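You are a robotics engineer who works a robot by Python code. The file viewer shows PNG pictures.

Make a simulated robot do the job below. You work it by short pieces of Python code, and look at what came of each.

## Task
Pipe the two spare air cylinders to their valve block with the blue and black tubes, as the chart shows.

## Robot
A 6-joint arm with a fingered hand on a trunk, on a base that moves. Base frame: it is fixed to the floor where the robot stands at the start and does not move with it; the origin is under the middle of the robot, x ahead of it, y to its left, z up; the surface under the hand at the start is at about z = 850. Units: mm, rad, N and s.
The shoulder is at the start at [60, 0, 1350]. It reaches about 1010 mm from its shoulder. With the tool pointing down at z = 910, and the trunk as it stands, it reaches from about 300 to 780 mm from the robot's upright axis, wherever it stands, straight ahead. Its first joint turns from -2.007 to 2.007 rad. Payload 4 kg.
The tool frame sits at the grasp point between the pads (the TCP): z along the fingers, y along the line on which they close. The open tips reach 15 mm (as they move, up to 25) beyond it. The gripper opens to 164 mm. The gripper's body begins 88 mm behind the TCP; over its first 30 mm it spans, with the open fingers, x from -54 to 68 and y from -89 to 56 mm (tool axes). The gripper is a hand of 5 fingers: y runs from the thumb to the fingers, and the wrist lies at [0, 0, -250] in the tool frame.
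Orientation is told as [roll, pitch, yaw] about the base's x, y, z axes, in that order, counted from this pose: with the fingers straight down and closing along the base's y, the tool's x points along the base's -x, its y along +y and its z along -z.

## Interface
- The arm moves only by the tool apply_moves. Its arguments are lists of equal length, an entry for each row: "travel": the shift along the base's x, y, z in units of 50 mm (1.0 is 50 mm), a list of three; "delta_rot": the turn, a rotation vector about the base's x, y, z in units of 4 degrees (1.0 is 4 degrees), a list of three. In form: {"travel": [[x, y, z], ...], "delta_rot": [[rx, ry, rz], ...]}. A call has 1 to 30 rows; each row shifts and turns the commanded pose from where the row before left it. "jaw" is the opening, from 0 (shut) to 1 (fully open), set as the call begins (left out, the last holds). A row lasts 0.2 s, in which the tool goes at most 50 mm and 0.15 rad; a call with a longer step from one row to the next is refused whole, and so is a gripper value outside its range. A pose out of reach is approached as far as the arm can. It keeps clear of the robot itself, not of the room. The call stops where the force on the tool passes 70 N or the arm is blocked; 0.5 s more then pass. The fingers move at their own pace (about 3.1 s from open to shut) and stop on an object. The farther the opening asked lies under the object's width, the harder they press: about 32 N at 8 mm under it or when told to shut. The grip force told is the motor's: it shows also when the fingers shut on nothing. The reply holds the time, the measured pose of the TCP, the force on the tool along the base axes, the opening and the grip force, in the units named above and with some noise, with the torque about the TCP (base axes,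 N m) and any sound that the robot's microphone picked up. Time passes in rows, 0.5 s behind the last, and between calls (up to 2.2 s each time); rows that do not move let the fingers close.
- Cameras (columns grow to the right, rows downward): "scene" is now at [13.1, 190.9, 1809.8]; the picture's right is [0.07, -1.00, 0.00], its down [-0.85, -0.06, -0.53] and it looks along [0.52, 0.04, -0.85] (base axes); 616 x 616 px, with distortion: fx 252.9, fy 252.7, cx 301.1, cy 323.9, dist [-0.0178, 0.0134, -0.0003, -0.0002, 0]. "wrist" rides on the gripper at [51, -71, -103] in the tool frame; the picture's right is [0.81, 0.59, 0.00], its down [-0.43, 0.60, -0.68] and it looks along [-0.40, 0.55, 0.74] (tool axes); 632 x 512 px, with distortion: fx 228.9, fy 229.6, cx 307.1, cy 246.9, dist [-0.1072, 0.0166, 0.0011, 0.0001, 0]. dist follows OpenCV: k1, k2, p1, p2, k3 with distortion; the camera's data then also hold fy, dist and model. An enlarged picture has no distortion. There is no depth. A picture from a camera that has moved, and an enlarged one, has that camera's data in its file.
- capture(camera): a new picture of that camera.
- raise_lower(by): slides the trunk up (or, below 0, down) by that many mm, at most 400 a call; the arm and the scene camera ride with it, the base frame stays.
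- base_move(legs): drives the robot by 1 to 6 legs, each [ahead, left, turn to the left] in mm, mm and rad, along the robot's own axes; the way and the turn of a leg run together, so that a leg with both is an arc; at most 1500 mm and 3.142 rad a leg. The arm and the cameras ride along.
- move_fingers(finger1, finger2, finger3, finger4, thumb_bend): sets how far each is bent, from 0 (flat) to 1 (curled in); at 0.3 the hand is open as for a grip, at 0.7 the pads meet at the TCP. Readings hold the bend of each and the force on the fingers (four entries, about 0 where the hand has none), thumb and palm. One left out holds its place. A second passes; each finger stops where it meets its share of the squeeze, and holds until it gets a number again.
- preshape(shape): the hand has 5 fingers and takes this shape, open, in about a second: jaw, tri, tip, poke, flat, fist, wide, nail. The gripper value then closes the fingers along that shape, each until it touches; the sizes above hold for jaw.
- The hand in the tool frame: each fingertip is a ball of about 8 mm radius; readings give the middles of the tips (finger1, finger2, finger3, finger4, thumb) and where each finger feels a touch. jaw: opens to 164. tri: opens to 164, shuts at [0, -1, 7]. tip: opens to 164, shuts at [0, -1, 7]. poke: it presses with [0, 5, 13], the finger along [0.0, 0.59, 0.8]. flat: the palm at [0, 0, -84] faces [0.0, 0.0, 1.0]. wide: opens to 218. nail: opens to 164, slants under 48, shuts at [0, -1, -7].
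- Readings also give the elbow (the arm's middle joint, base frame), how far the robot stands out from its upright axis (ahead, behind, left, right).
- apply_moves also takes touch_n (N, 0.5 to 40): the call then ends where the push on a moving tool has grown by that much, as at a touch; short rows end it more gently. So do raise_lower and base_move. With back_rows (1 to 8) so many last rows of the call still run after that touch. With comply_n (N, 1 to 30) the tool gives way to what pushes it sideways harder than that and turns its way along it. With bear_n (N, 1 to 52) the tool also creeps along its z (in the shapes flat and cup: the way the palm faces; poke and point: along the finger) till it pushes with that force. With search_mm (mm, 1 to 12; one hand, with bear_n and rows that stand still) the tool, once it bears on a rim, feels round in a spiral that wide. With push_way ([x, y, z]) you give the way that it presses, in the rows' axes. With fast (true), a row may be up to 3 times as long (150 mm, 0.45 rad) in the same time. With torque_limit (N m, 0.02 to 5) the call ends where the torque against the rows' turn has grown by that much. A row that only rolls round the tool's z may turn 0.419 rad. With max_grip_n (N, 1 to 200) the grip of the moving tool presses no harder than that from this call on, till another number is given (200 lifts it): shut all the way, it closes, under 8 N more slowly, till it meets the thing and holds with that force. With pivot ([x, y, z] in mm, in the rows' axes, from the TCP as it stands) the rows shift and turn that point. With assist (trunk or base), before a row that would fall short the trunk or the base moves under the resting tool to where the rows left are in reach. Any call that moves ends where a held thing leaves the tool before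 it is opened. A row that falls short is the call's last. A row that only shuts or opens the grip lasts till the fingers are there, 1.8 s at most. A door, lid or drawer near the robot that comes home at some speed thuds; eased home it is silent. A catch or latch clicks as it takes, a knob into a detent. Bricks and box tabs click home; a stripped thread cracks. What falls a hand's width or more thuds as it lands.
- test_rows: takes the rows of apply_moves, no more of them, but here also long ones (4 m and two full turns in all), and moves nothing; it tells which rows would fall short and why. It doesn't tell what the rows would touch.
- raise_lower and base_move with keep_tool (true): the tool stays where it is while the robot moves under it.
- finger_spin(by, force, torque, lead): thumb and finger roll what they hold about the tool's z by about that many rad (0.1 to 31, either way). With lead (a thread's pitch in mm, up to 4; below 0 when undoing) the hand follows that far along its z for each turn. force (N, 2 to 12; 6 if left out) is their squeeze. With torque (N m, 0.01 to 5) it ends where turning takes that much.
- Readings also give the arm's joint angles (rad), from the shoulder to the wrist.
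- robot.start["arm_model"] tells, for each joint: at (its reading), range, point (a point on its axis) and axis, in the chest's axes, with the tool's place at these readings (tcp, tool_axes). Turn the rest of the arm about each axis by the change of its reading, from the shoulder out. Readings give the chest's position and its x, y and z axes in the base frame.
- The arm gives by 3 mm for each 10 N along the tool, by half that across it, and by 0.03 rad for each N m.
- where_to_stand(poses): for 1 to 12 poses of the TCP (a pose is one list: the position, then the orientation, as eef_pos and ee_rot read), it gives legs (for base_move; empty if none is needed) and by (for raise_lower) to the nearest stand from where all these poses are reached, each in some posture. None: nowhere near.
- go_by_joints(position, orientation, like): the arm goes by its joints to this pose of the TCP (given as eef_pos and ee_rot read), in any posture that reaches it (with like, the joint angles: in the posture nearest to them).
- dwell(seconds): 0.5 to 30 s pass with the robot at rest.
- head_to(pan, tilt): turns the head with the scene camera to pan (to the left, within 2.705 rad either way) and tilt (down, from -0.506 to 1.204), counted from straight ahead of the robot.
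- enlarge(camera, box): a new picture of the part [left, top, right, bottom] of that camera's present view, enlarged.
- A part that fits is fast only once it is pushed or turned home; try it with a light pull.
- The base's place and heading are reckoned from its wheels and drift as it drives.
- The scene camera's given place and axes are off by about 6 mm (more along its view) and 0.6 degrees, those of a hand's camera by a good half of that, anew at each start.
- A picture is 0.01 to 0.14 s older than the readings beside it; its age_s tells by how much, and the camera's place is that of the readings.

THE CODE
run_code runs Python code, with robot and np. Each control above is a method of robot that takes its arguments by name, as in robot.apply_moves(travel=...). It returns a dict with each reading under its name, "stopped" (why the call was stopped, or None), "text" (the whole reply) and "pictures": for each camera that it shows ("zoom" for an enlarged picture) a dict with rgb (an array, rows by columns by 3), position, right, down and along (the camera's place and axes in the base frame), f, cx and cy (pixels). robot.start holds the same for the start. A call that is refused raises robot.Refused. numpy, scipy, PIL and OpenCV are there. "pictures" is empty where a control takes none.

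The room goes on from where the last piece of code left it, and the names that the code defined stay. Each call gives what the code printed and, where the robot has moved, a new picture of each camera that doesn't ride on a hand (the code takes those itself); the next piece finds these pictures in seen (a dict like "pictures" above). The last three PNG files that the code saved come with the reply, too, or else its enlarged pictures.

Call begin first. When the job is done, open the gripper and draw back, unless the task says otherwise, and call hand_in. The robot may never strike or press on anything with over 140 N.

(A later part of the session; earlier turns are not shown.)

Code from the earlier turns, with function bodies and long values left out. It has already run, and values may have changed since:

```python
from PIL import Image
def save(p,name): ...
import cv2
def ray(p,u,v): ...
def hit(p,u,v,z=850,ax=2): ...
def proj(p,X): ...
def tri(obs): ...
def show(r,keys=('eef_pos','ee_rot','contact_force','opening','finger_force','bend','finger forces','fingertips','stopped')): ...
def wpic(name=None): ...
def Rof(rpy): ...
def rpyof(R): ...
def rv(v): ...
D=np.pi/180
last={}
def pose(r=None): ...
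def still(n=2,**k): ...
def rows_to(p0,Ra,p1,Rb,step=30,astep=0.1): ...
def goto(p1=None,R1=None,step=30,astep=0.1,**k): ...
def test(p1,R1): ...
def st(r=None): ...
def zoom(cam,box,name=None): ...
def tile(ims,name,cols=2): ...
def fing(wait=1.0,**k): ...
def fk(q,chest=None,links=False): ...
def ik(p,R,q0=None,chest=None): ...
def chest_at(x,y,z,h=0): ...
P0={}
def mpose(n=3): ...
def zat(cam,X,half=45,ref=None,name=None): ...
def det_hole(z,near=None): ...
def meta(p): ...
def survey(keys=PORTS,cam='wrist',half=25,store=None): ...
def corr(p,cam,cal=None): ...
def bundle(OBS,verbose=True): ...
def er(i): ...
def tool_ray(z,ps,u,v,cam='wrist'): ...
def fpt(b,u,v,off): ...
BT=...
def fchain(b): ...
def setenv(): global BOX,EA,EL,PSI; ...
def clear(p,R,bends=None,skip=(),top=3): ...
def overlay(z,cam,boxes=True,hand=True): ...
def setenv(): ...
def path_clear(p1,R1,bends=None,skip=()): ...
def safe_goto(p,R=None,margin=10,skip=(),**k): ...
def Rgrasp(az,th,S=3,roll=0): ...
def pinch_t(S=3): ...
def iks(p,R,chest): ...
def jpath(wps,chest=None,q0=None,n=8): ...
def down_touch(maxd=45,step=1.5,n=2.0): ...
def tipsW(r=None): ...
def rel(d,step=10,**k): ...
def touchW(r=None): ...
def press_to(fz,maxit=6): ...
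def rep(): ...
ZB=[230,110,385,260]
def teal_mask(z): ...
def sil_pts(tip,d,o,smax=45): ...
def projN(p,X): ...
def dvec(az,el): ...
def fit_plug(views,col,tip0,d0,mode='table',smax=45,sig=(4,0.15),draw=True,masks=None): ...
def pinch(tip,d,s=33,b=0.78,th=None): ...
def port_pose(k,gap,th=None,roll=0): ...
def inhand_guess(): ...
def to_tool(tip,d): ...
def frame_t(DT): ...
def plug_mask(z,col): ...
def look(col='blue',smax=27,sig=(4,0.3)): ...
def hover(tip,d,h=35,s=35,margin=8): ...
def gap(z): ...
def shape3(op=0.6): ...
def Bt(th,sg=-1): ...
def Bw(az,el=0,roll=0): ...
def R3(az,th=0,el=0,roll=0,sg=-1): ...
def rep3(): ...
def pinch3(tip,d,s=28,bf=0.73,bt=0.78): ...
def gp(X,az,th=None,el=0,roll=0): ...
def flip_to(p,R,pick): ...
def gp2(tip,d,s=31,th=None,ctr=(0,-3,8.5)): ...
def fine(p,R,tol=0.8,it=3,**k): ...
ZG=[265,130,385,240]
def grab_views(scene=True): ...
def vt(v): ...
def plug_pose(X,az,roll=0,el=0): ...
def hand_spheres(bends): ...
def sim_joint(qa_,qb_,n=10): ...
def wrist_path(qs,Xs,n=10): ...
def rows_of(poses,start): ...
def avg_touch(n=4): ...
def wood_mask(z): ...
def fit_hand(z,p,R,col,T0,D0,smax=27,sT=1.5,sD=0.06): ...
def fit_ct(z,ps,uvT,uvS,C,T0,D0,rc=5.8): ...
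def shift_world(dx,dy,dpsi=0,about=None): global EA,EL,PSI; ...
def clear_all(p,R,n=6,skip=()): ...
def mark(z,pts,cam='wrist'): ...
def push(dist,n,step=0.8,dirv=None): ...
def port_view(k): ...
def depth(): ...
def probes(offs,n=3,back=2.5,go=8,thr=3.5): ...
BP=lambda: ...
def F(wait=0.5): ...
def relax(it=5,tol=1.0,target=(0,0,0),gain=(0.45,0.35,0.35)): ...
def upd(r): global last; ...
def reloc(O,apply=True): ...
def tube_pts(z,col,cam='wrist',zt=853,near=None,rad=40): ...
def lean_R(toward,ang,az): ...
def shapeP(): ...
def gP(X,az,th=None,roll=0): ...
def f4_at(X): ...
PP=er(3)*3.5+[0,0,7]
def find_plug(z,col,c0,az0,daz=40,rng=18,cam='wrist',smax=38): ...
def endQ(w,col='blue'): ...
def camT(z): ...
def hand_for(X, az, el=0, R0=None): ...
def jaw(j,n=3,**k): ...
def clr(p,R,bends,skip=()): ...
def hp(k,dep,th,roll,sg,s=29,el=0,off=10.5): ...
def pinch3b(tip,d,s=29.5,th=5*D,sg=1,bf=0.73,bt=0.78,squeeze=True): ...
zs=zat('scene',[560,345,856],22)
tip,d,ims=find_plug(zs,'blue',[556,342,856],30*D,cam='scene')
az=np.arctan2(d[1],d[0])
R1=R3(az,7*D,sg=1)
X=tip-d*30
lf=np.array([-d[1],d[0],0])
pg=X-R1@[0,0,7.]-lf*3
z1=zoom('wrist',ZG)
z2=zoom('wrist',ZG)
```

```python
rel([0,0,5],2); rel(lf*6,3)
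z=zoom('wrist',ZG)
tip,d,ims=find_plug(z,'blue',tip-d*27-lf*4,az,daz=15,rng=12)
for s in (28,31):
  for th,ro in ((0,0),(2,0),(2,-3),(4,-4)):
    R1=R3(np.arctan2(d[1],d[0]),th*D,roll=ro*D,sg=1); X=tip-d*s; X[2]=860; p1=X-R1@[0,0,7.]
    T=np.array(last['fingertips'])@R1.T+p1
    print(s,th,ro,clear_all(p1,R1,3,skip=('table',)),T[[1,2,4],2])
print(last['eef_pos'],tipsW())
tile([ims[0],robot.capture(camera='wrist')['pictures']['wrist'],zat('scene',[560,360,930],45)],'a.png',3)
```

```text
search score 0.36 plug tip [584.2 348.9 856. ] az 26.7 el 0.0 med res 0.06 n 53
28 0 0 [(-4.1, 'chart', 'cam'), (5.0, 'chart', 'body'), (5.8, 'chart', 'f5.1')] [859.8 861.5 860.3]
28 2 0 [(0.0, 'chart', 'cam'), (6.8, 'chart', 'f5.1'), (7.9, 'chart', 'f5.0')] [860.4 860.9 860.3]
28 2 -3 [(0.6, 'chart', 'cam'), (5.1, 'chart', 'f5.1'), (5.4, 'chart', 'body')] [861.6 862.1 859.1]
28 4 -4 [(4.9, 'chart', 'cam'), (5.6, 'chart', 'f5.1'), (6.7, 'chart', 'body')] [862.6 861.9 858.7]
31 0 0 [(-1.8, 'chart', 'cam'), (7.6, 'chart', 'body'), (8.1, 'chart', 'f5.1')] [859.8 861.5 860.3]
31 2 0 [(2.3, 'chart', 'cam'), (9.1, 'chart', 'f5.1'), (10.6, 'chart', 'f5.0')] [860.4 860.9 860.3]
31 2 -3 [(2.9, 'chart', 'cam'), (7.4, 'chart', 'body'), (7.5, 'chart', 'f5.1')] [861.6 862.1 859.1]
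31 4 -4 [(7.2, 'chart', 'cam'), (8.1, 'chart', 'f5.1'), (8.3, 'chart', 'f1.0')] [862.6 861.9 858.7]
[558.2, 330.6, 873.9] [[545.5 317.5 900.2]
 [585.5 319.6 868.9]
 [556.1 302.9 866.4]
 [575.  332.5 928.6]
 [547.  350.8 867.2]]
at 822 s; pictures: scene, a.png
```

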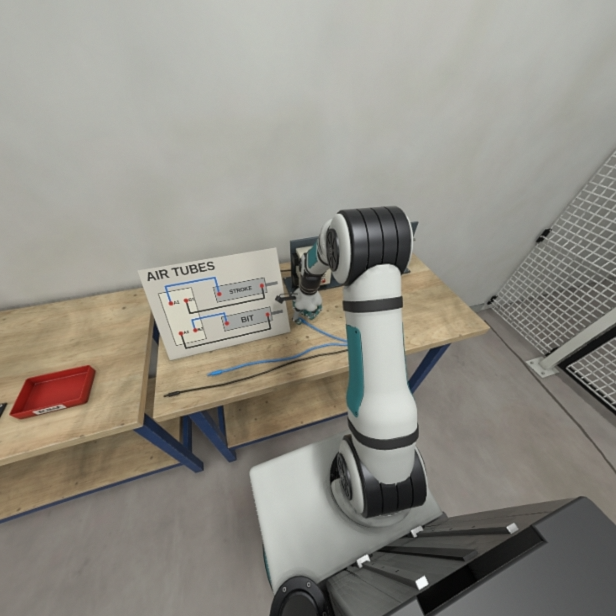

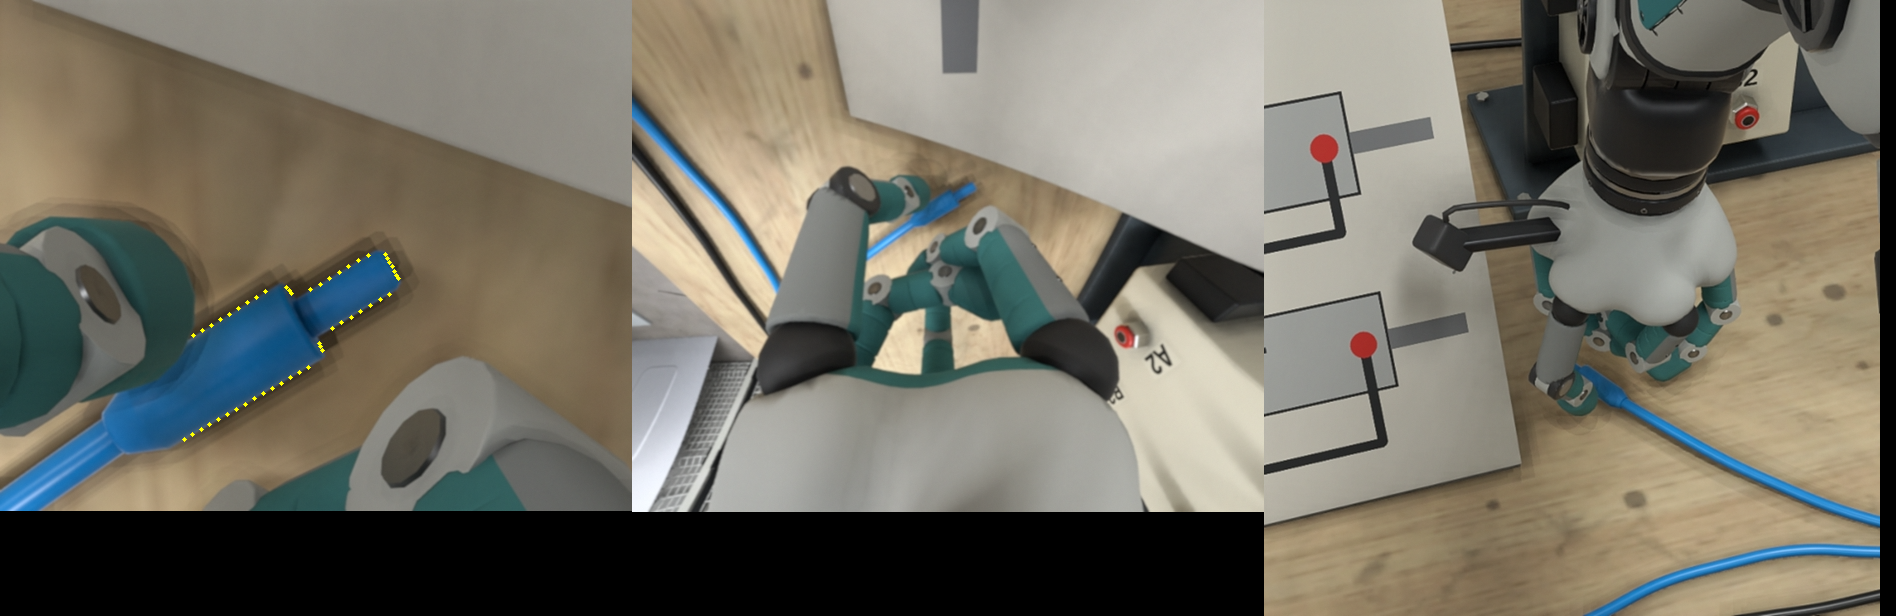

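```python
az=np.arctan2(d[1],d[0]); lf=np.array([-d[1],d[0],0]); R1=R3(az,4*D,roll=-4*D,sg=1); X=tip-d*29; X[2]=860; pg=X-R1@[0,0,7.]-lf*6
fine(pg+[0,0,6],R1,it=2); down_touch(15,0.7,1.5); rep3(); print(tipsW()[[1,2,4],2]); rel([0,0,0.7]); z0_=pose()[0][2]
ims=[]
for i in range(3):
    p=pose()[0]; t=p-lf*14; t[2]=z0_; goto(t,R1,step=2); rep3(); print(tipsW()[[1,2,4],2]); ims.append(zoom('wrist',ZG))
tip,d,im=find_plug(ims[-1],'blue',tipsW()[4]*[1,1,0]+[0,0,856]-lf*10,az,daz=30,rng=12)
tile(ims[:2]+im,'a.png',3)
```

```text
z 867.5 F None bend [0.9, 0.6, 0.6, 1.0, 0.62] ff [0.1, 0.1, 0.0, 0.0, 0.1, 0.0] tips [[16.9, 23.5, 7.2], [-16.9, 22.6, 5.5], [0.9, -20.9, 4.6]] touch []
[863.  862.4 861.6]
 z 867.0 F None bend [0.9, 0.6, 0.6, 1.0, 0.63] ff [0.0, 0.0, 0.0, 0.0, 0.1, 0.1] tips [[16.9, 23.5, 7.2], [-16.9, 22.6, 5.5], [0.1, -18.9, 5.2]] touch []
[862.7 861.8 860.5]
 z 869.7 F None bend [0.9, 0.6, 0.6, 1.0, 0.64] ff [0.1, 0.0, 0.0, 0.1, 0.1, 0.0] tips [[16.9, 23.5, 7.2], [-16.9, 22.6, 5.5], [0.3, -21.8, 6.8]] touch []
[865.4 864.7 861.4]
 z 868.5 F None bend [0.9, 0.6, 0.6, 1.0, 0.64] ff [0.1, 0.0, 0.0, 0.1, 3.2, 0.0] tips [[16.9, 23.5, 7.2], [-16.9, 22.6, 5.5], [-0.3, -21.2, 8.0]] touch [[-5.1, -22.0, 15.2]]
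[864.  863.4 859.1]
search score 0.35 plug tip [604.4 304.9 856. ] az 8.7 el -0.0 med res 0.05 n 53
at 833 s; pictures: scene, a.png
```

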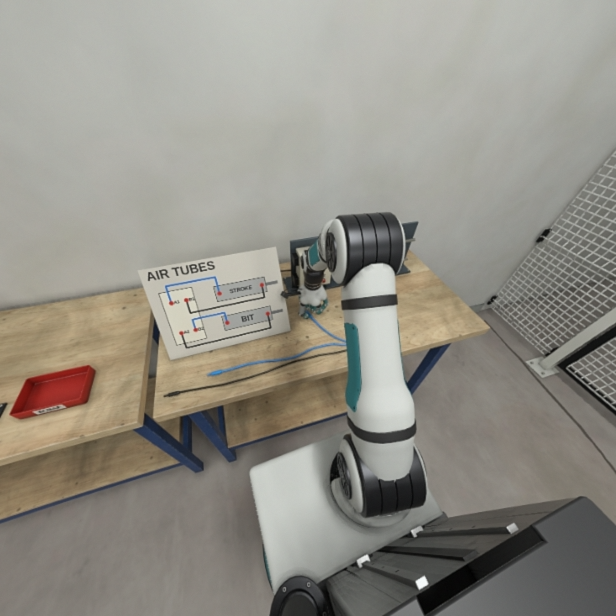

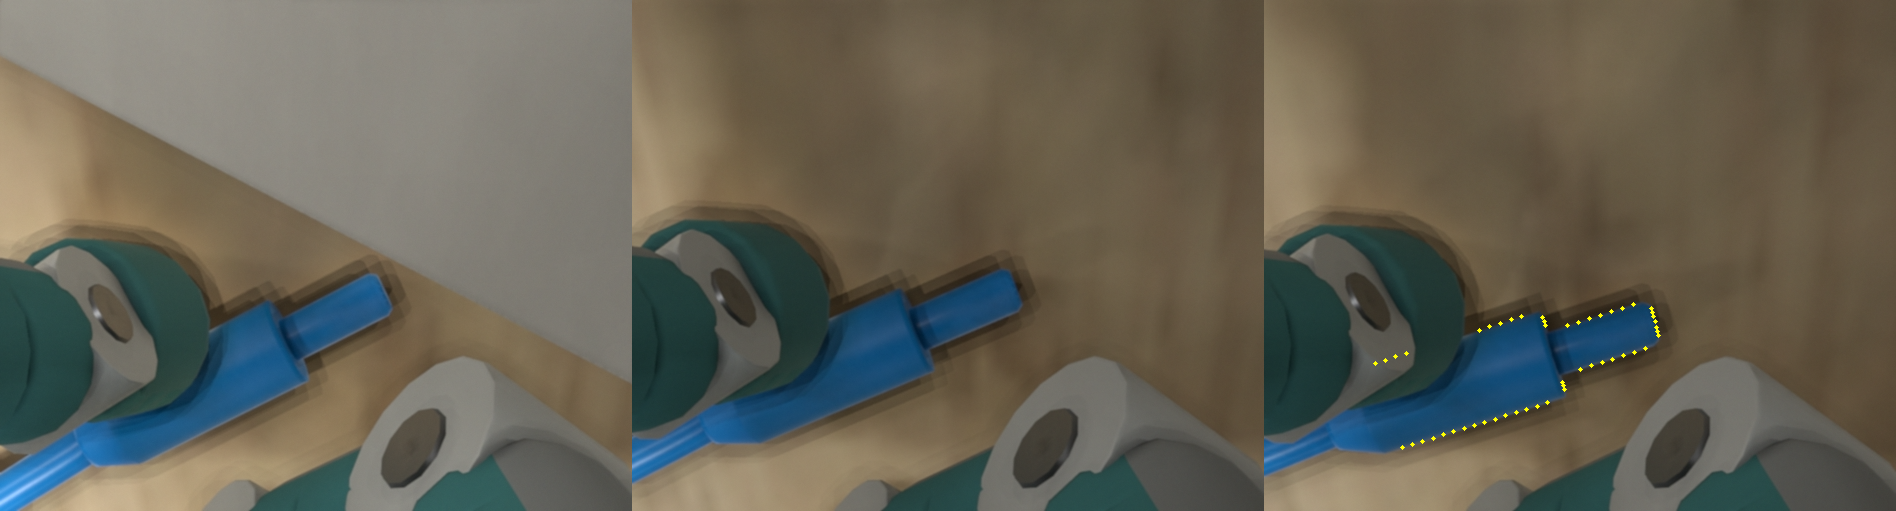

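```python
rel([0,0,1.0])
az=np.arctan2(d[1],d[0]); lf=np.array([-d[1],d[0],0]); R1=R3(az,1*D,roll=-1.5*D,sg=1); X=tip-d*28.5; X[2]=860.5; pg=X-R1@[0,0,7.]
goto(pg-lf*7+[0,0,1],R1,step=4,astep=0.08)
upd(robot.move_fingers(finger2=0.635,finger3=0.635,thumb_bend=0.662)); rep3()
z=zoom('wrist',ZG); tip,d,im=find_plug(z,'blue',tip-d*27-lf*4,az,daz=20,rng=9)
az=np.arctan2(d[1],d[0]); lf=np.array([-d[1],d[0],0]); R1=R3(az,1*D,roll=-1.5*D,sg=1); X=tip-d*28.5; X[2]=860.5; pg=X-R1@[0,0,7.]
goto(pg+[0,0,1],R1,step=4,astep=0.08); down_touch(6,0.4,1.5); rep3(); print(tipsW()[[1,2,4]],X)
z2=zoom('wrist',ZG)
zs=zat('scene',[560,400,930],60); cs=corr(zs,'scene'); print(proj(cs,[524,395,850]),proj(cs,[668,388,1117]))
tile([im[0],z2,zs],'a.png',3)
```

```text
z 869.0 F [-0.5, -0.14, 0.98] bend [0.9, 0.63, 0.63, 1.0, 0.69] ff [0.0, 0.0, 0.0, 0.0, 0.0, 0.0] tips [[13.8, 16.8, 7.2], [-13.0, 17.6, 5.9], [0.0, -14.0, 5.7]] touch []
search score 0.49 plug tip [604.8 299.9 856. ] az 5.6 el 0.0 med res 0.07 n 48
 z 867.7 F None bend [0.9, 0.63, 0.63, 1.0, 0.7] ff [0.0, 0.0, 0.0, 0.0, 0.1, 0.1] tips [[13.8, 16.8, 7.2], [-13.0, 17.6, 5.9], [0.2, -9.3, 0.1]] touch []
[[590.9 281.5 861.2]
 [564.3 278.1 862. ]
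 [574.7 306.3 867.4]] [576.5 297.1 860.5]
[326.  415.9] [252.5 -16.9]
at 839 s; pictures: scene, a.png
```

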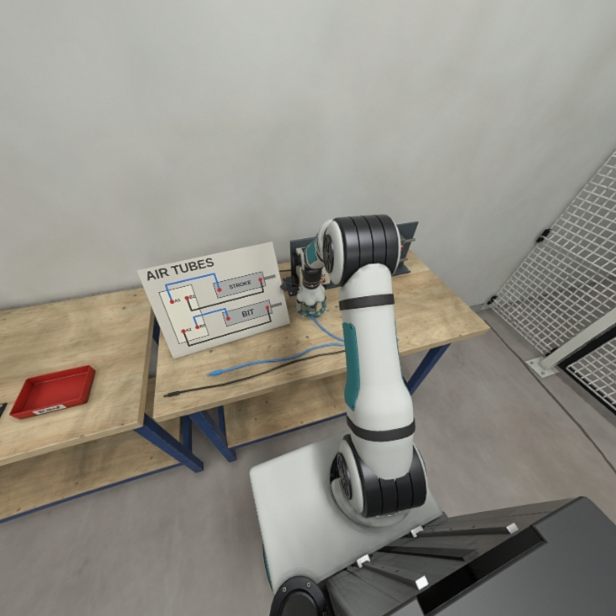

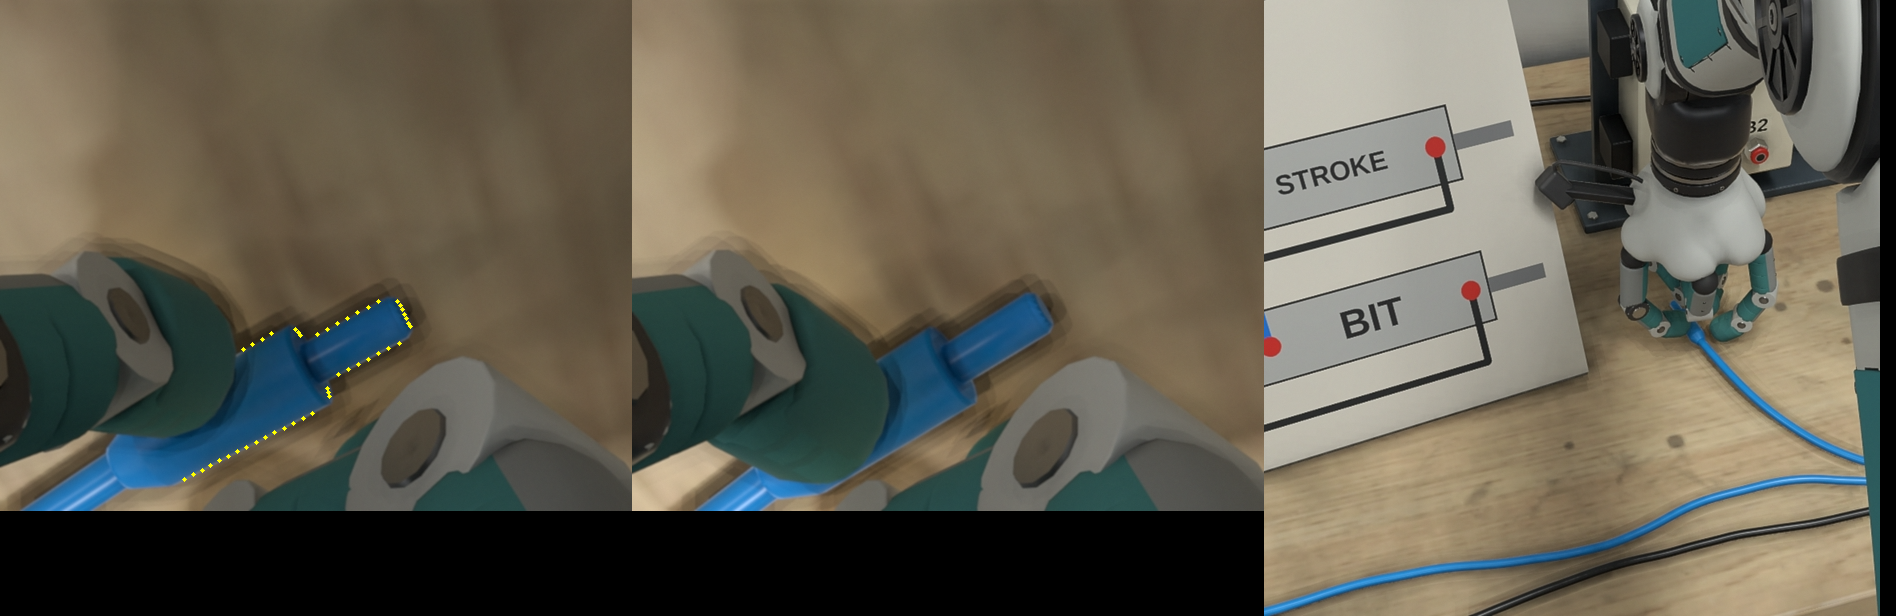

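```python
upd(robot.move_fingers(thumb_bend=0.62)); rel([-3,0,1.5],3); rep3()
def quad(z,pts,zs_): 
    c=corr(z,'scene'); return [np.round(hit(c,u,v,h)) for (u,v),h in zip(pts,zs_)]
zc=zoom('scene',[120,210,320,410]); 
s0=robot.start['pictures']['scene']
print(s0['position'],last['robot x, y, heading'])
big=cv2.resize(np.asarray(s0['rgb']).astype(np.uint8),None,fx=1,fy=1)
tile([zc,big,zoom('wrist',ZG)],'a.png',3)
cc=corr(zc,'scene')
```

```text
z 868.9 F None bend [0.9, 0.63, 0.63, 1.0, 0.63] ff [0.0, 0.0, 0.0, 0.1, 0.0, 0.0] tips [[13.8, 16.8, 7.2], [-13.0, 17.6, 5.9], [0.4, -18.2, 0.7]] touch []
[  13.1  190.9 1809.8] [-64.1, 409.4, 0.005]
at 841 s; pictures: scene, a.png
```

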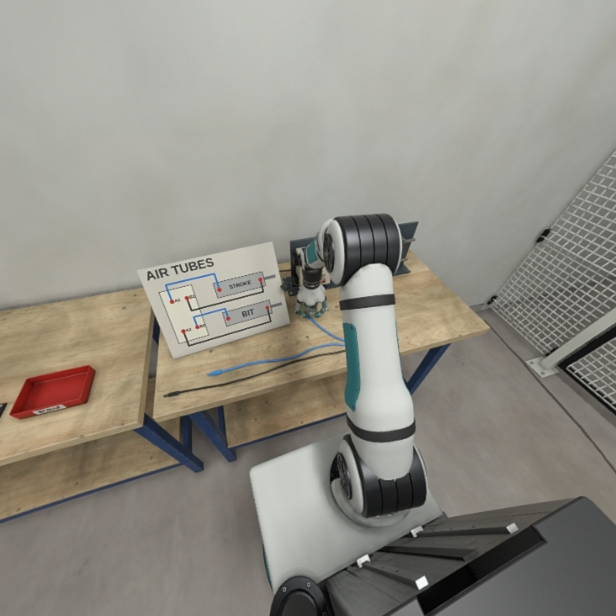

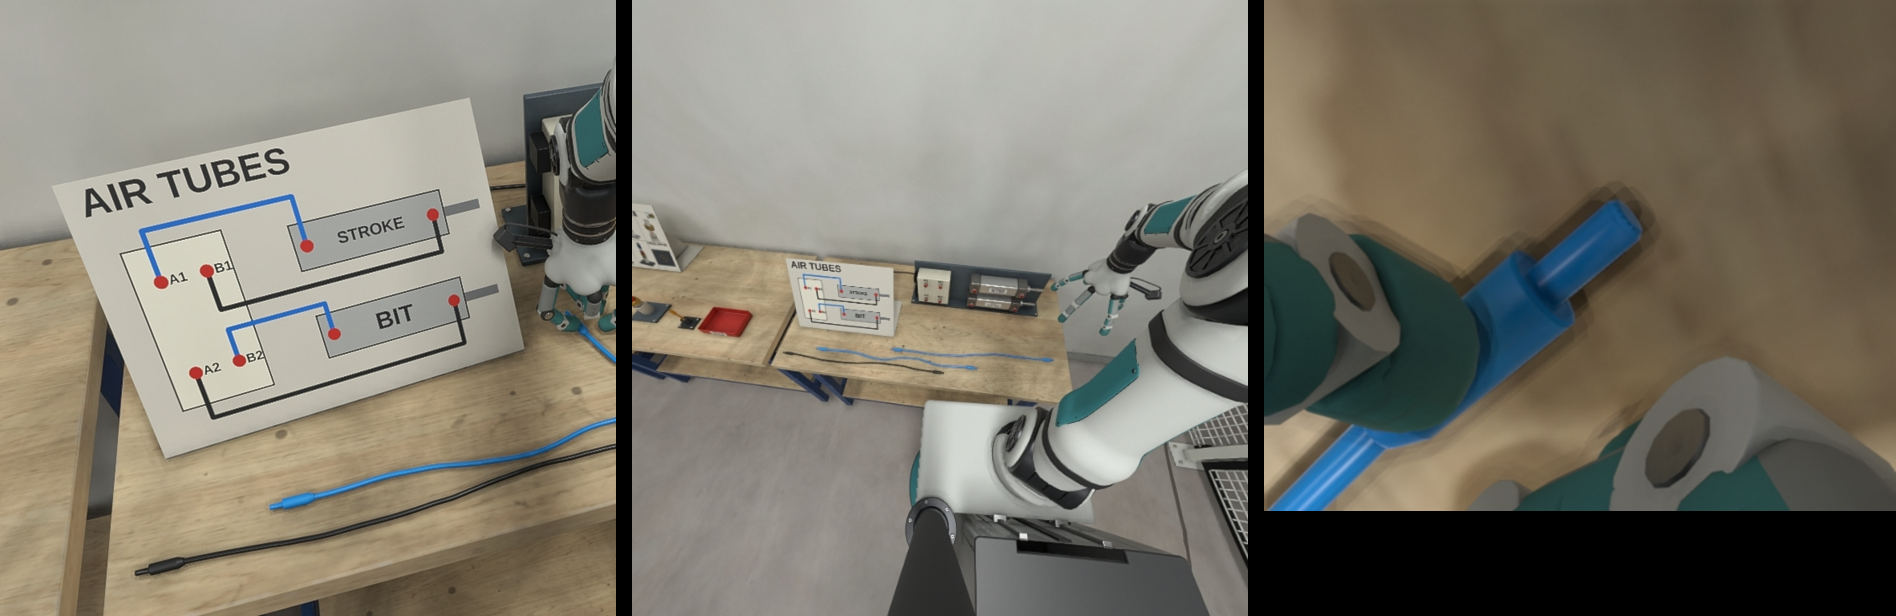

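```python
now=[hit(cc,167,458,850),hit(cc,524,350,850)]; print('now',now)
c0s=corr(s0,'scene'); big=cv2.resize(np.asarray(s0['rgb']).astype(np.uint8)[245:350,140:305],None,fx=6,fy=6,interpolation=cv2.INTER_CUBIC); Image.fromarray(big).save('a.png')
print('start',[hit(c0s,168,333,850),hit(c0s,262,335,850)])
print('tops',proj(cc,now[1]+[144,-7,267]),BOX['chart'],BOX['chartbase'])
```

```text
now [array([548.2, 804.7, 850. ]), array([563.1, 383.4, 850. ])]
start [array([514.5, 800. , 850. ]), array([533.4, 389.5, 850. ])]
tops [481.3  96. ] (array([608.8, 605.3, 983.2]), array([[ 0.9,  0. ,  0.5],
       [-0. ,  1. , -0. ],
       [-0.5,  0. ,  0.9]]), array([  4., 215., 153.])) (array([628.8, 604.4, 851. ]), array([[ 1.,  0.,  0.],
       [-0.,  1.,  0.],
       [ 0.,  0.,  1.]]), array([ 95. , 214. ,   1.5]))
at 841 s; pictures: a.png
```

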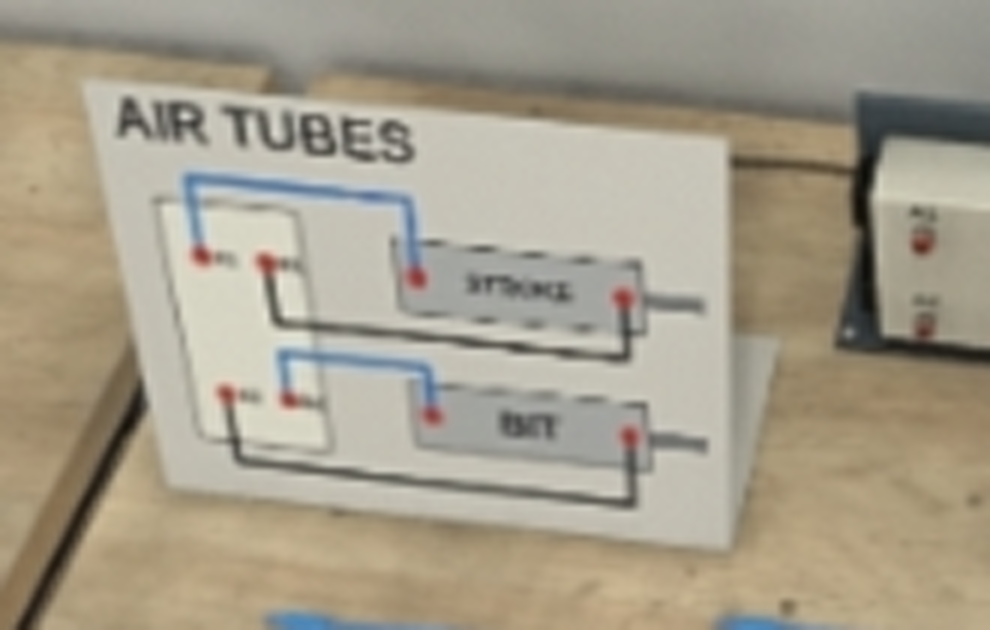

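```python
CH0=[hit(c0s,168.3,326.2,850),hit(c0s,261.7,336.5,850)]; print(CH0)
def set_chart(BLc,BRc):
    e=np.array(BLc)-np.array(BRc); e[2]=0; e/=np.linalg.norm(e); f=np.array([e[1],-e[0],0]); up=f*np.sin(29*D)+np.array([0,0,np.cos(29*D)]); o=np.array([BRc[0],BRc[1],850.])
    BOX['chart']=(o+e*211+up*152,np.array([np.cross(e,up),e,up]).T,np.array([4,213,154.]))
    Rz=np.array([f,e,[0,0,1]]).T
    BOX['chartbase']=(o+e*211+f*95+[0,0,1],Rz,np.array([95,213,1.5])); BOX['chartgus']=(o+e*211+f*130+[0,0,71],Rz,np.array([60,8,70.]))
set_chart(*now); print(clear_all(*pose(),4,skip=('table',)))
upd(robot.move_fingers(thumb_bend=0.45)); rep3(); upd(robot.move_fingers(thumb_bend=0.56)); rep3()
z=zoom('wrist',ZG); tip,d,im=find_plug(z,'blue',[573,308,856],15*D,daz=25,rng=15)
tile([im[0]],'a.png',1)
```

```text
[array([548.5, 810.5, 850. ]), array([526. , 389.7, 850. ])]
[(-10.4, 'chart', 'cam'), (28.3, 'chart', 'f5.0'), (28.3, 'chart', 'f5.1'), (38.0, 'chart', 'f5.2')]
 z 869.2 F [-0.08, 0.14, 0.11] bend [0.9, 0.63, 0.63, 1.0, 0.44] ff [0.0, 0.0, 0.1, 0.0, 0.1, 0.1] tips [[13.8, 16.8, 7.2], [-13.0, 17.6, 5.9], [-0.2, -59.0, 7.1]] touch []
 z 869.2 F [-0.14, 0.03, 0.16] bend [0.9, 0.63, 0.63, 1.0, 0.56] ff [0.0, 0.1, 0.0, 0.0, 0.0, 0.0] tips [[13.8, 16.8, 7.2], [-13.0, 17.6, 5.9], [-0.9, -35.7, 7.5]] touch []
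search score 0.28 plug tip [600.7 313.1 856. ] az 13.1 el 0.0 med res 0.10 n 59
at 842 s; pictures: scene, a.png
```

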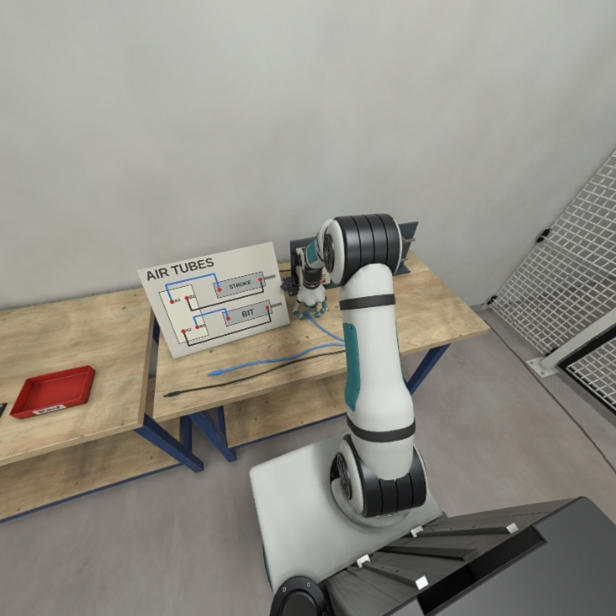

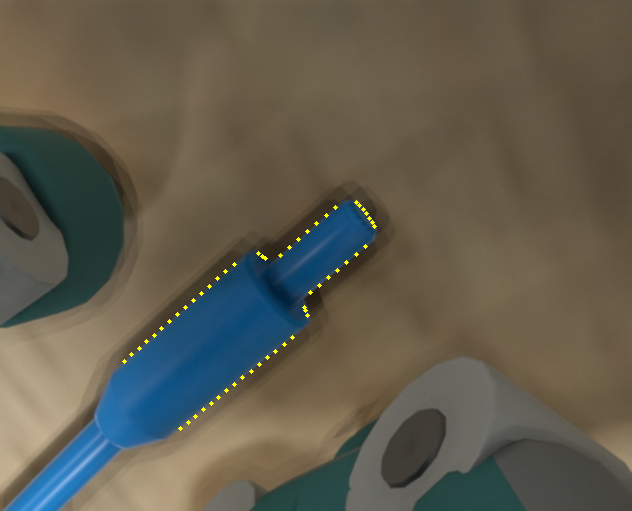

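```python
def g3(tip,d,s=29,th=1*D,ro=-1*D,sg=1):
    az=np.arctan2(d[1],d[0]); R1=R3(az,th,roll=ro,sg=sg); X=tip-d*s; X[2]=860.3; return X-R1@[0,0,7.],R1
pg,R1=g3(tip,d,th=2*D); print(clear_all(pg,R1,2,skip=('table',)),path_clear(pg+[0,0,1.5],R1,skip=('table',)))
goto(pg+[-1,0,1.5],R1,step=5,astep=0.07)
upd(robot.move_fingers(thumb_bend=0.63)); rep3()
z=zoom('wrist',ZG); tip,d,im=find_plug(z,'blue',tip-d*27,np.arctan2(d[1],d[0]),daz=15,rng=10)
pg,R1=g3(tip,d,th=2*D); c_=clear_all(pg,R1,2,skip=('table',)); print(c_)
ims=[im[0]]
if c_[0][0]>-5:
    goto(pg+[0,0,1.2],R1,step=5,astep=0.07); down_touch(6,0.4,1.5); rep3(); print(tipsW()[[1,2,4]])
    ims.append(zoom('wrist',ZG))
    upd(robot.move_fingers(finger2=0.73,finger3=0.73,thumb_bend=0.76)); rep3(); print(touchW())
    z1=zoom('wrist',ZG); ims.append(z1)
tile(ims,'a.png',3)
```

```text
[(1.2, 'chart', 'cam'), (17.6, 'chart', 'f5.1')] (-7.5, 'chart', 'cam', np.float64(0.25))
 z 868.7 F [0.04, -0.02, 0.12] bend [0.9, 0.63, 0.63, 1.0, 0.63] ff [0.0, 0.0, 0.0, 0.0, 0.0, 0.0] tips [[13.8, 16.8, 7.2], [-13.0, 17.6, 5.9], [0.2, -22.0, 7.3]] touch []
search score 0.10 plug tip [601.1 313.7 856. ] az 13.2 el 0.0 med res 0.08 n 59
[(1.0, 'chart', 'cam'), (24.7, 'chart', 'f5.1')]
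 z 866.3 F None bend [0.9, 0.63, 0.63, 1.0, 0.63] ff [0.1, 0.1, 0.0, 0.1, 0.1, 0.0] tips [[13.8, 16.8, 7.2], [-13.0, 17.6, 5.9], [-0.1, -20.1, 4.4]] touch []
[[588.  295.2 859.9]
 [562.1 288.2 860.2]
 [565.8 327.9 861.5]]
 z 870.6 F [-0.68, 0.77, 3.83] bend [0.9, 0.64, 0.64, 1.0, 0.77] ff [0.0, 6.5, 10.8, 0.0, 15.9, 0.0] tips [[9.1, 15.0, 10.2], [-7.9, 15.0, 9.7], [-0.4, -1.9, 3.9]] touch [[8.9, 10.0, 12.7], [-9.1, 11.8, 12.5], [-2.7, 0.1, 10.5]]
[None, array([583.7, 301.7, 858.5]), array([566.6, 295.8, 858. ]), None, array([570. , 308.6, 860. ])]
at 848 s; pictures: scene, a.png
```

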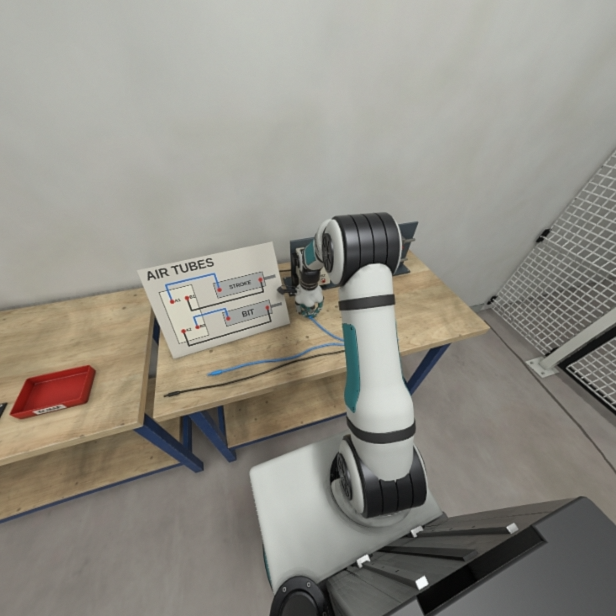

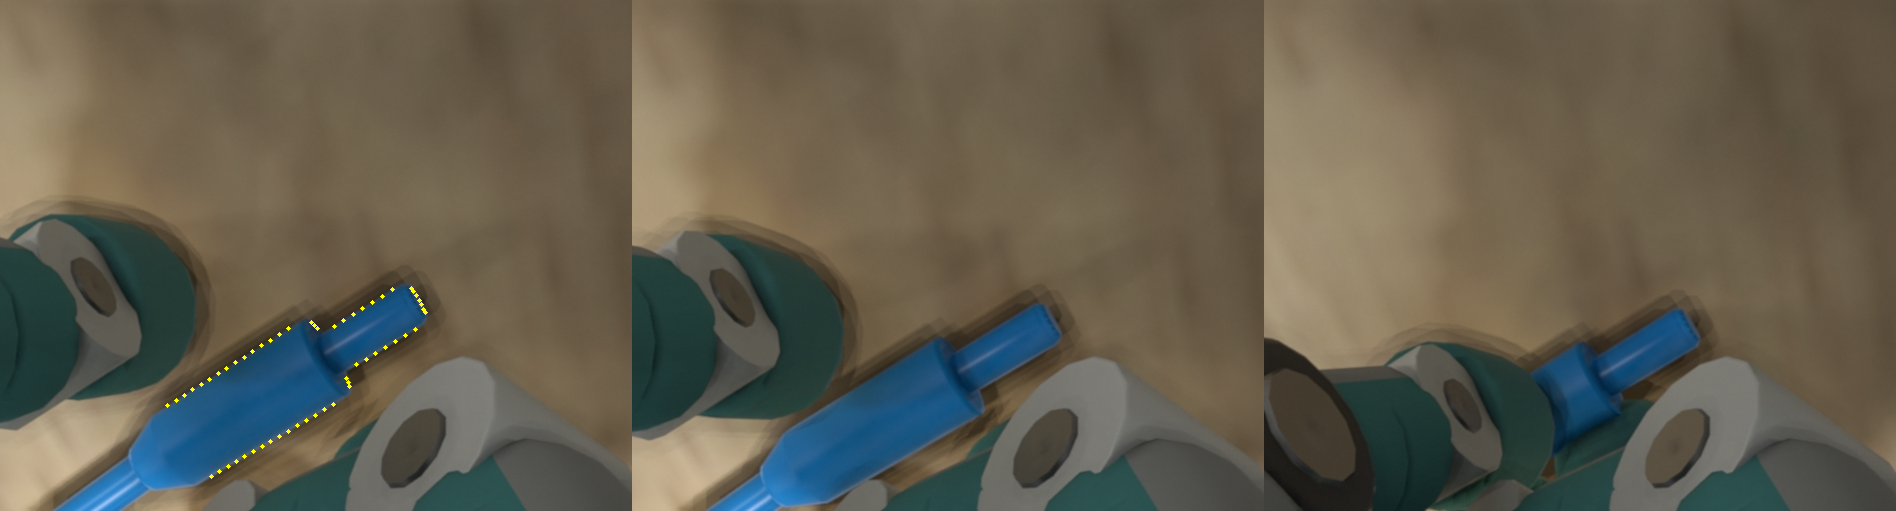

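```python
ims=[z1]
rel([0,0,6],1.5); rep3(); ims.append(zoom('wrist',ZG))
for i in range(2):
    upd(robot.dwell(seconds=3)); rep3()
ims.append(zoom('wrist',ZG)); print(touchW())
ims.append(zat('scene',pose()[0],18))
tile(ims,'a.png',2)
```

```text
z 871.1 F None bend [0.9, 0.66, 0.66, 1.0, 0.8] ff [0.0, 0.0, 0.0, 0.0, 0.0, 0.0] tips [[8.3, 11.0, 7.7], [-8.5, 10.9, 10.3], [-0.5, 4.2, -0.7]] touch []
 z 871.0 F [0.13, 0.01, 0.05] bend [0.9, 0.66, 0.66, 1.0, 0.8] ff [0.0, 0.0, 0.0, 0.1, 0.0, 0.0] tips [[8.3, 11.0, 7.7], [-8.5, 10.9, 10.3], [-0.5, 4.2, -0.7]] touch []
 z 871.0 F [-0.06, -0.16, 0.04] bend [0.9, 0.66, 0.66, 1.0, 0.8] ff [0.1, 0.0, 0.1, 0.0, 0.1, 0.0] tips [[8.3, 11.0, 7.7], [-8.5, 10.9, 10.3], [-0.5, 4.2, -0.7]] touch []
[]
at 855 s; pictures: scene, a.png
```

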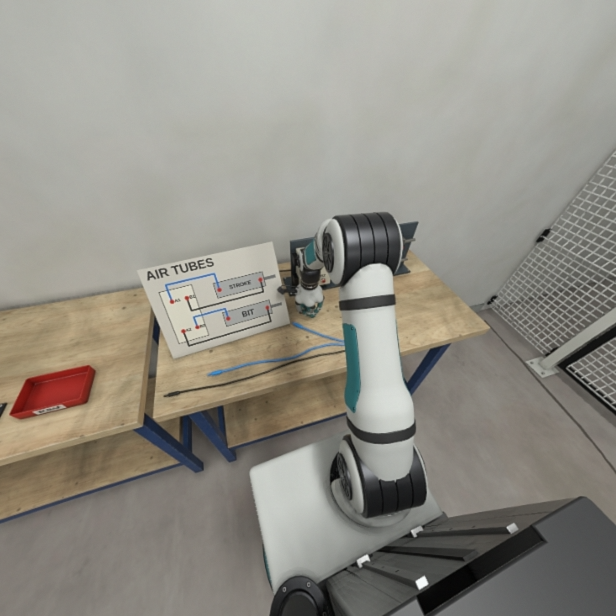

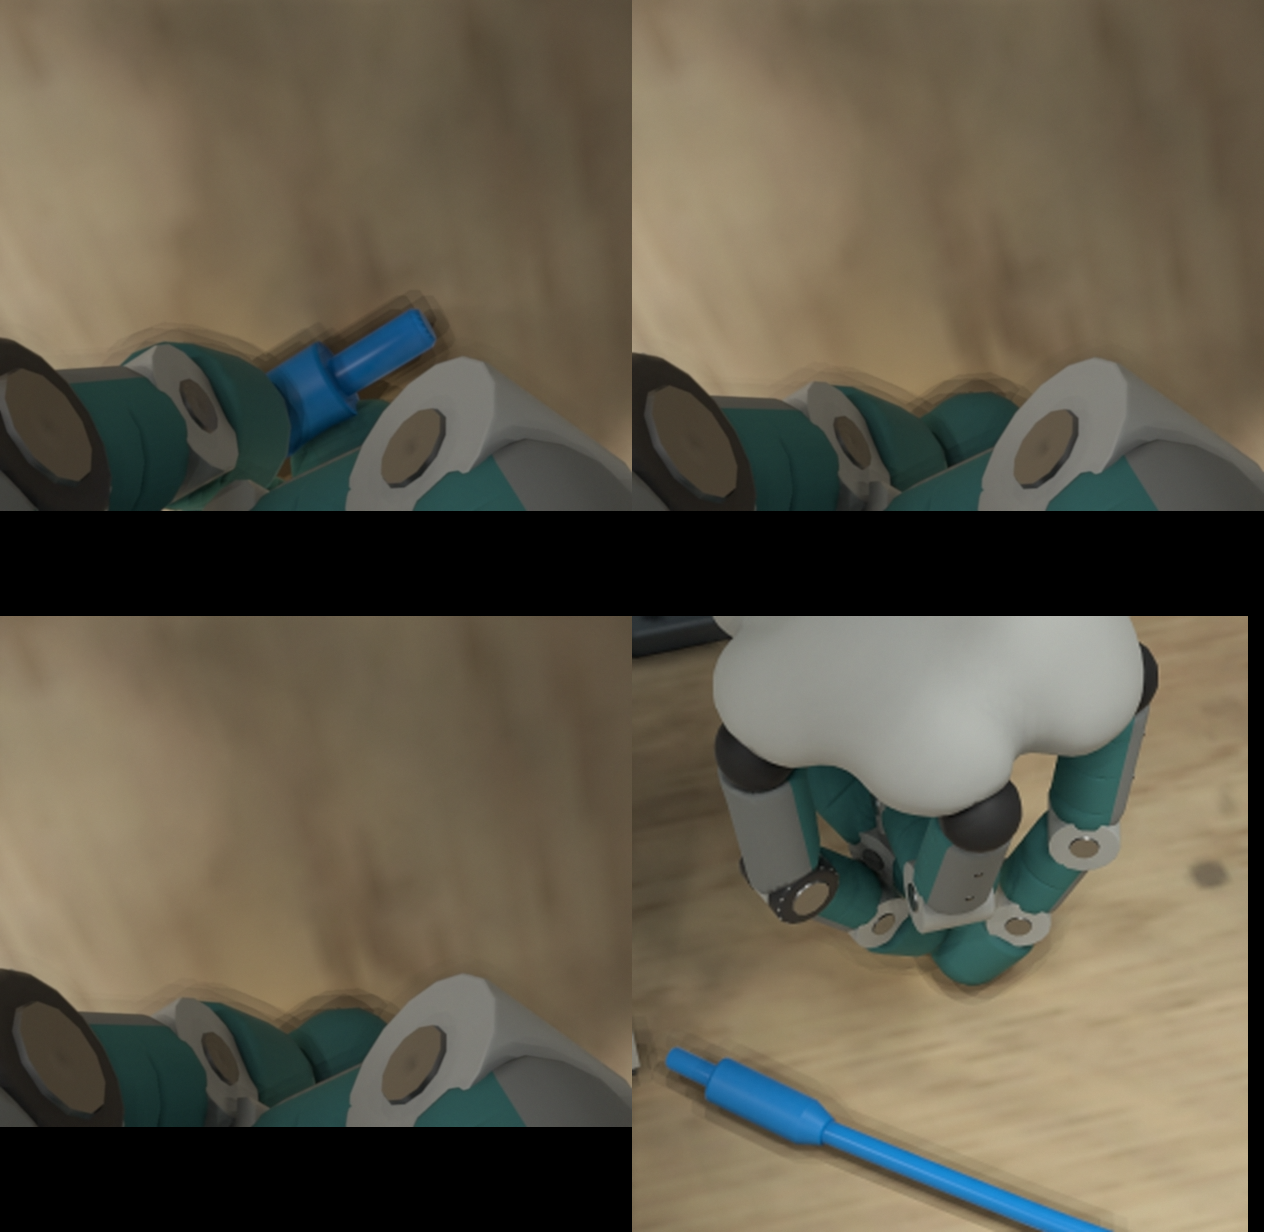

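```python
rel([-30,-15,25],8)
r=safe_goto(np.array([470,230,985.]),Rgrasp(20*D,30*D),margin=8,skip=('table',))
shapeP()
BPp=[0.6,0.685,1.0,0.685,0.6]
def hpP(k,dep,th,roll=0,s=32,low=2.5):
    R=Rgrasp(PSI,th,3,roll); return P0[k]+EA*(dep-s)+R@np.zeros(3)+rv(EA*roll)@[0,0,low]-R@PP,R
for k in ('B1','B2','A2','BR','SL','SR'):
    for th in (8,14,20,26,32):
        print(k,th,[clr(*hpP(k,dep,th*D),BPp) for dep in (6,13)])
zs=zat('scene',[530,350,856],25)
tip,d,ims=find_plug(zs,'blue',[535,350,856],35*D,cam='scene',rng=24)
tile([ims[0]],'a.png',1)
```

```text
{'finger2': 0.62, 'finger4': 0.62, 'finger1': 0.56, 'thumb_bend': 0.56} -> [0.56, 0.62, 1.0, 0.62, 0.56] [[35.2, -11.0, 7.4], [13.8, 20.0, 7.1], [11.5, -16.6, -47.1], [-23.0, -6.7, 7.5], [0.0, -35.8, 5.8]] [0.1, 0.1, 0.0, 0.1, 0.1, 0.0] 28.5 
B1 8 [(-6.1, 'block', 'f5.1'), (-13.1, 'block', 'f5.1')]
B1 14 [(-3.6, 'block', 'f5.1'), (-10.6, 'block', 'f5.1')]
B1 20 [(-0.8, 'block', 'f5.1'), (-7.8, 'block', 'f5.1')]
B1 26 [(1.6, 'fitB1', 'f5.2'), (-3.6, 'block', 'f1.1')]
B1 32 [(3.4, 'fitB1', 'f5.2'), (0.1, 'block', 'f1.2')]
B2 8 [(-13.9, 'block', 'cam'), (-20.0, 'block', 'f5.0')]
B2 14 [(-7.2, 'block', 'f5.0'), (-14.2, 'block', 'f5.0')]
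B2 20 [(-1.0, 'block', 'f5.0'), (-8.0, 'block', 'f5.0')]
B2 26 [(1.6, 'fitB2', 'f5.2'), (-4.6, 'block', 'f1.1')]
B2 32 [(3.4, 'fitB2', 'f5.2'), (-1.1, 'block', 'f1.1')]
A2 8 [(-13.8, 'block', 'cam'), (-19.8, 'block', 'f1.0')]
A2 14 [(-7.0, 'block', 'f5.0'), (-14.0, 'block', 'f5.0')]
A2 20 [(-0.8, 'block', 'f5.0'), (-7.8, 'block', 'f5.0')]
A2 26 [(1.6, 'fitA2', 'f5.2'), (-4.4, 'block', 'f1.1')]
A2 32 [(3.4, 'fitA2', 'f5.2'), (-0.9, 'block', 'f1.1')]
BR 8 [(-13.0, 'cyl', 'f5.0'), (-20.0, 'cyl', 'f5.0')]
BR 14 [(-7.2, 'cyl', 'f5.0'), (-14.2, 'cyl', 'f5.0')]
BR 20 [(-1.0, 'cyl', 'f5.0'), (-8.0, 'cyl', 'f5.0')]
BR 26 [(1.6, 'fitBR', 'f1.2'), (-4.6, 'cyl', 'f5.1')]
BR 32 [(3.4, 'fitBR', 'f1.2'), (-1.1, 'cyl', 'f5.1')]
SL 8 [(-6.3, 'cyl', 'f1.1'), (-13.0, 'cyl', 'f1.1')]
SL 14 [(-3.6, 'cyl', 'f1.1'), (-10.6, 'cyl', 'f1.1')]
SL 20 [(-0.7, 'cyl', 'f1.1'), (-7.7, 'cyl', 'f1.1')]
SL 26 [(1.6, 'fitSL', 'f1.2'), (-3.7, 'cyl', 'f1.1')]
SL 32 [(3.4, 'fitSL', 'f5.2'), (0.2, 'cyl', 'f1.2')]
SR 8 [(-6.8, 'cyl', 'f5.1'), (-13.7, 'cyl', 'f5.1')]
SR 14 [(-4.2, 'cyl', 'f5.1'), (-11.2, 'cyl', 'f5.1')]
SR 20 [(-1.4, 'cyl', 'f5.1'), (-8.4, 'cyl', 'f5.1')]
SR 26 [(1.6, 'fitSR', 'f1.2'), (-4.5, 'cyl', 'f5.1')]
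SR 32 [(3.4, 'fitSR', 'f1.2'), (-0.5, 'cyl', 'f5.2')]
search score 0.36 plug tip [560.5 375.5 856. ] az 37.5 el -0.0 med res 0.13 n 59
at 872 s; pictures: scene, a.png
```

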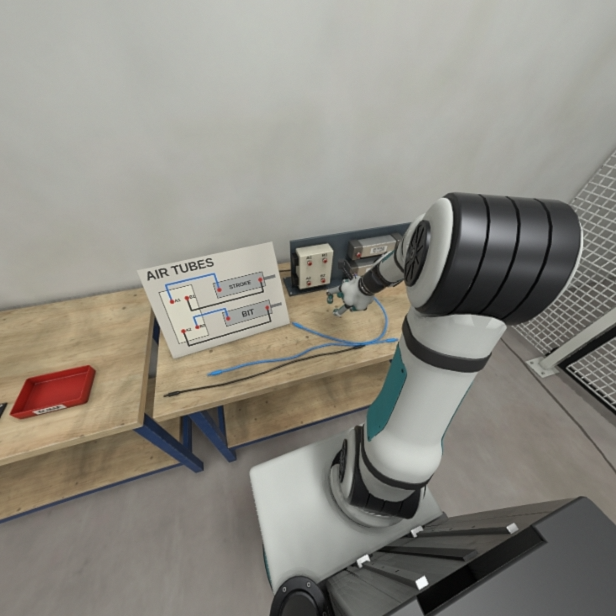

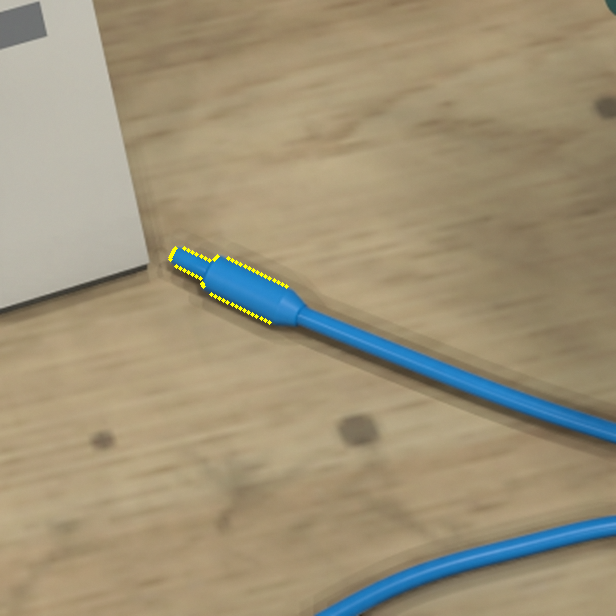

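```python
THP=24*D
az=np.arctan2(d[1],d[0]); X=tip-d*31.5; X[2]=860; pg,R1=gP(X,az,THP); print(clear_all(pg,R1,4,skip=('table',)))
upd(robot.move_fingers(finger1=0.585,thumb_bend=0.585,finger2=0.62,finger4=0.62))
r=safe_goto(pg-d*30+[0,0,45],R1,margin=10,skip=('table',))
r=safe_goto(pg+[0,0,16],R1,margin=10,skip=('table',),step=10)
z=zoom('wrist',ZB); tip,d,im=find_plug(z,'blue',tip-d*27,az,daz=15,rng=12); rep(); print(last['joint angles'])
tile([im[0],zat('scene',[540,350,900],50)],'a.png',2)
```

```text
[(13.7, 'chart', 'f5.2'), (16.1, 'chart', 'f1.2'), (18.6, 'chartbase', 'f5.2'), (19.9, 'chart', 'f1.1')]
search score 0.49 plug tip [559.8 374.8 856. ] az 37.6 el 0.0 med res 0.04 n 59
 tcp z 883.7 F None bend [0.58, 0.62, 1.0, 0.62, 0.58] ff [0.1, 0.0, 0.1, 0.0, 0.0, 0.0] P [546.7 336.  873.9] [519.  372.1 873.7] d 45.5 []
[0.253, 0.449, 0.0, 2.012, 0.695, 0.524, 1.025]
at 876 s; pictures: scene, a.png
```

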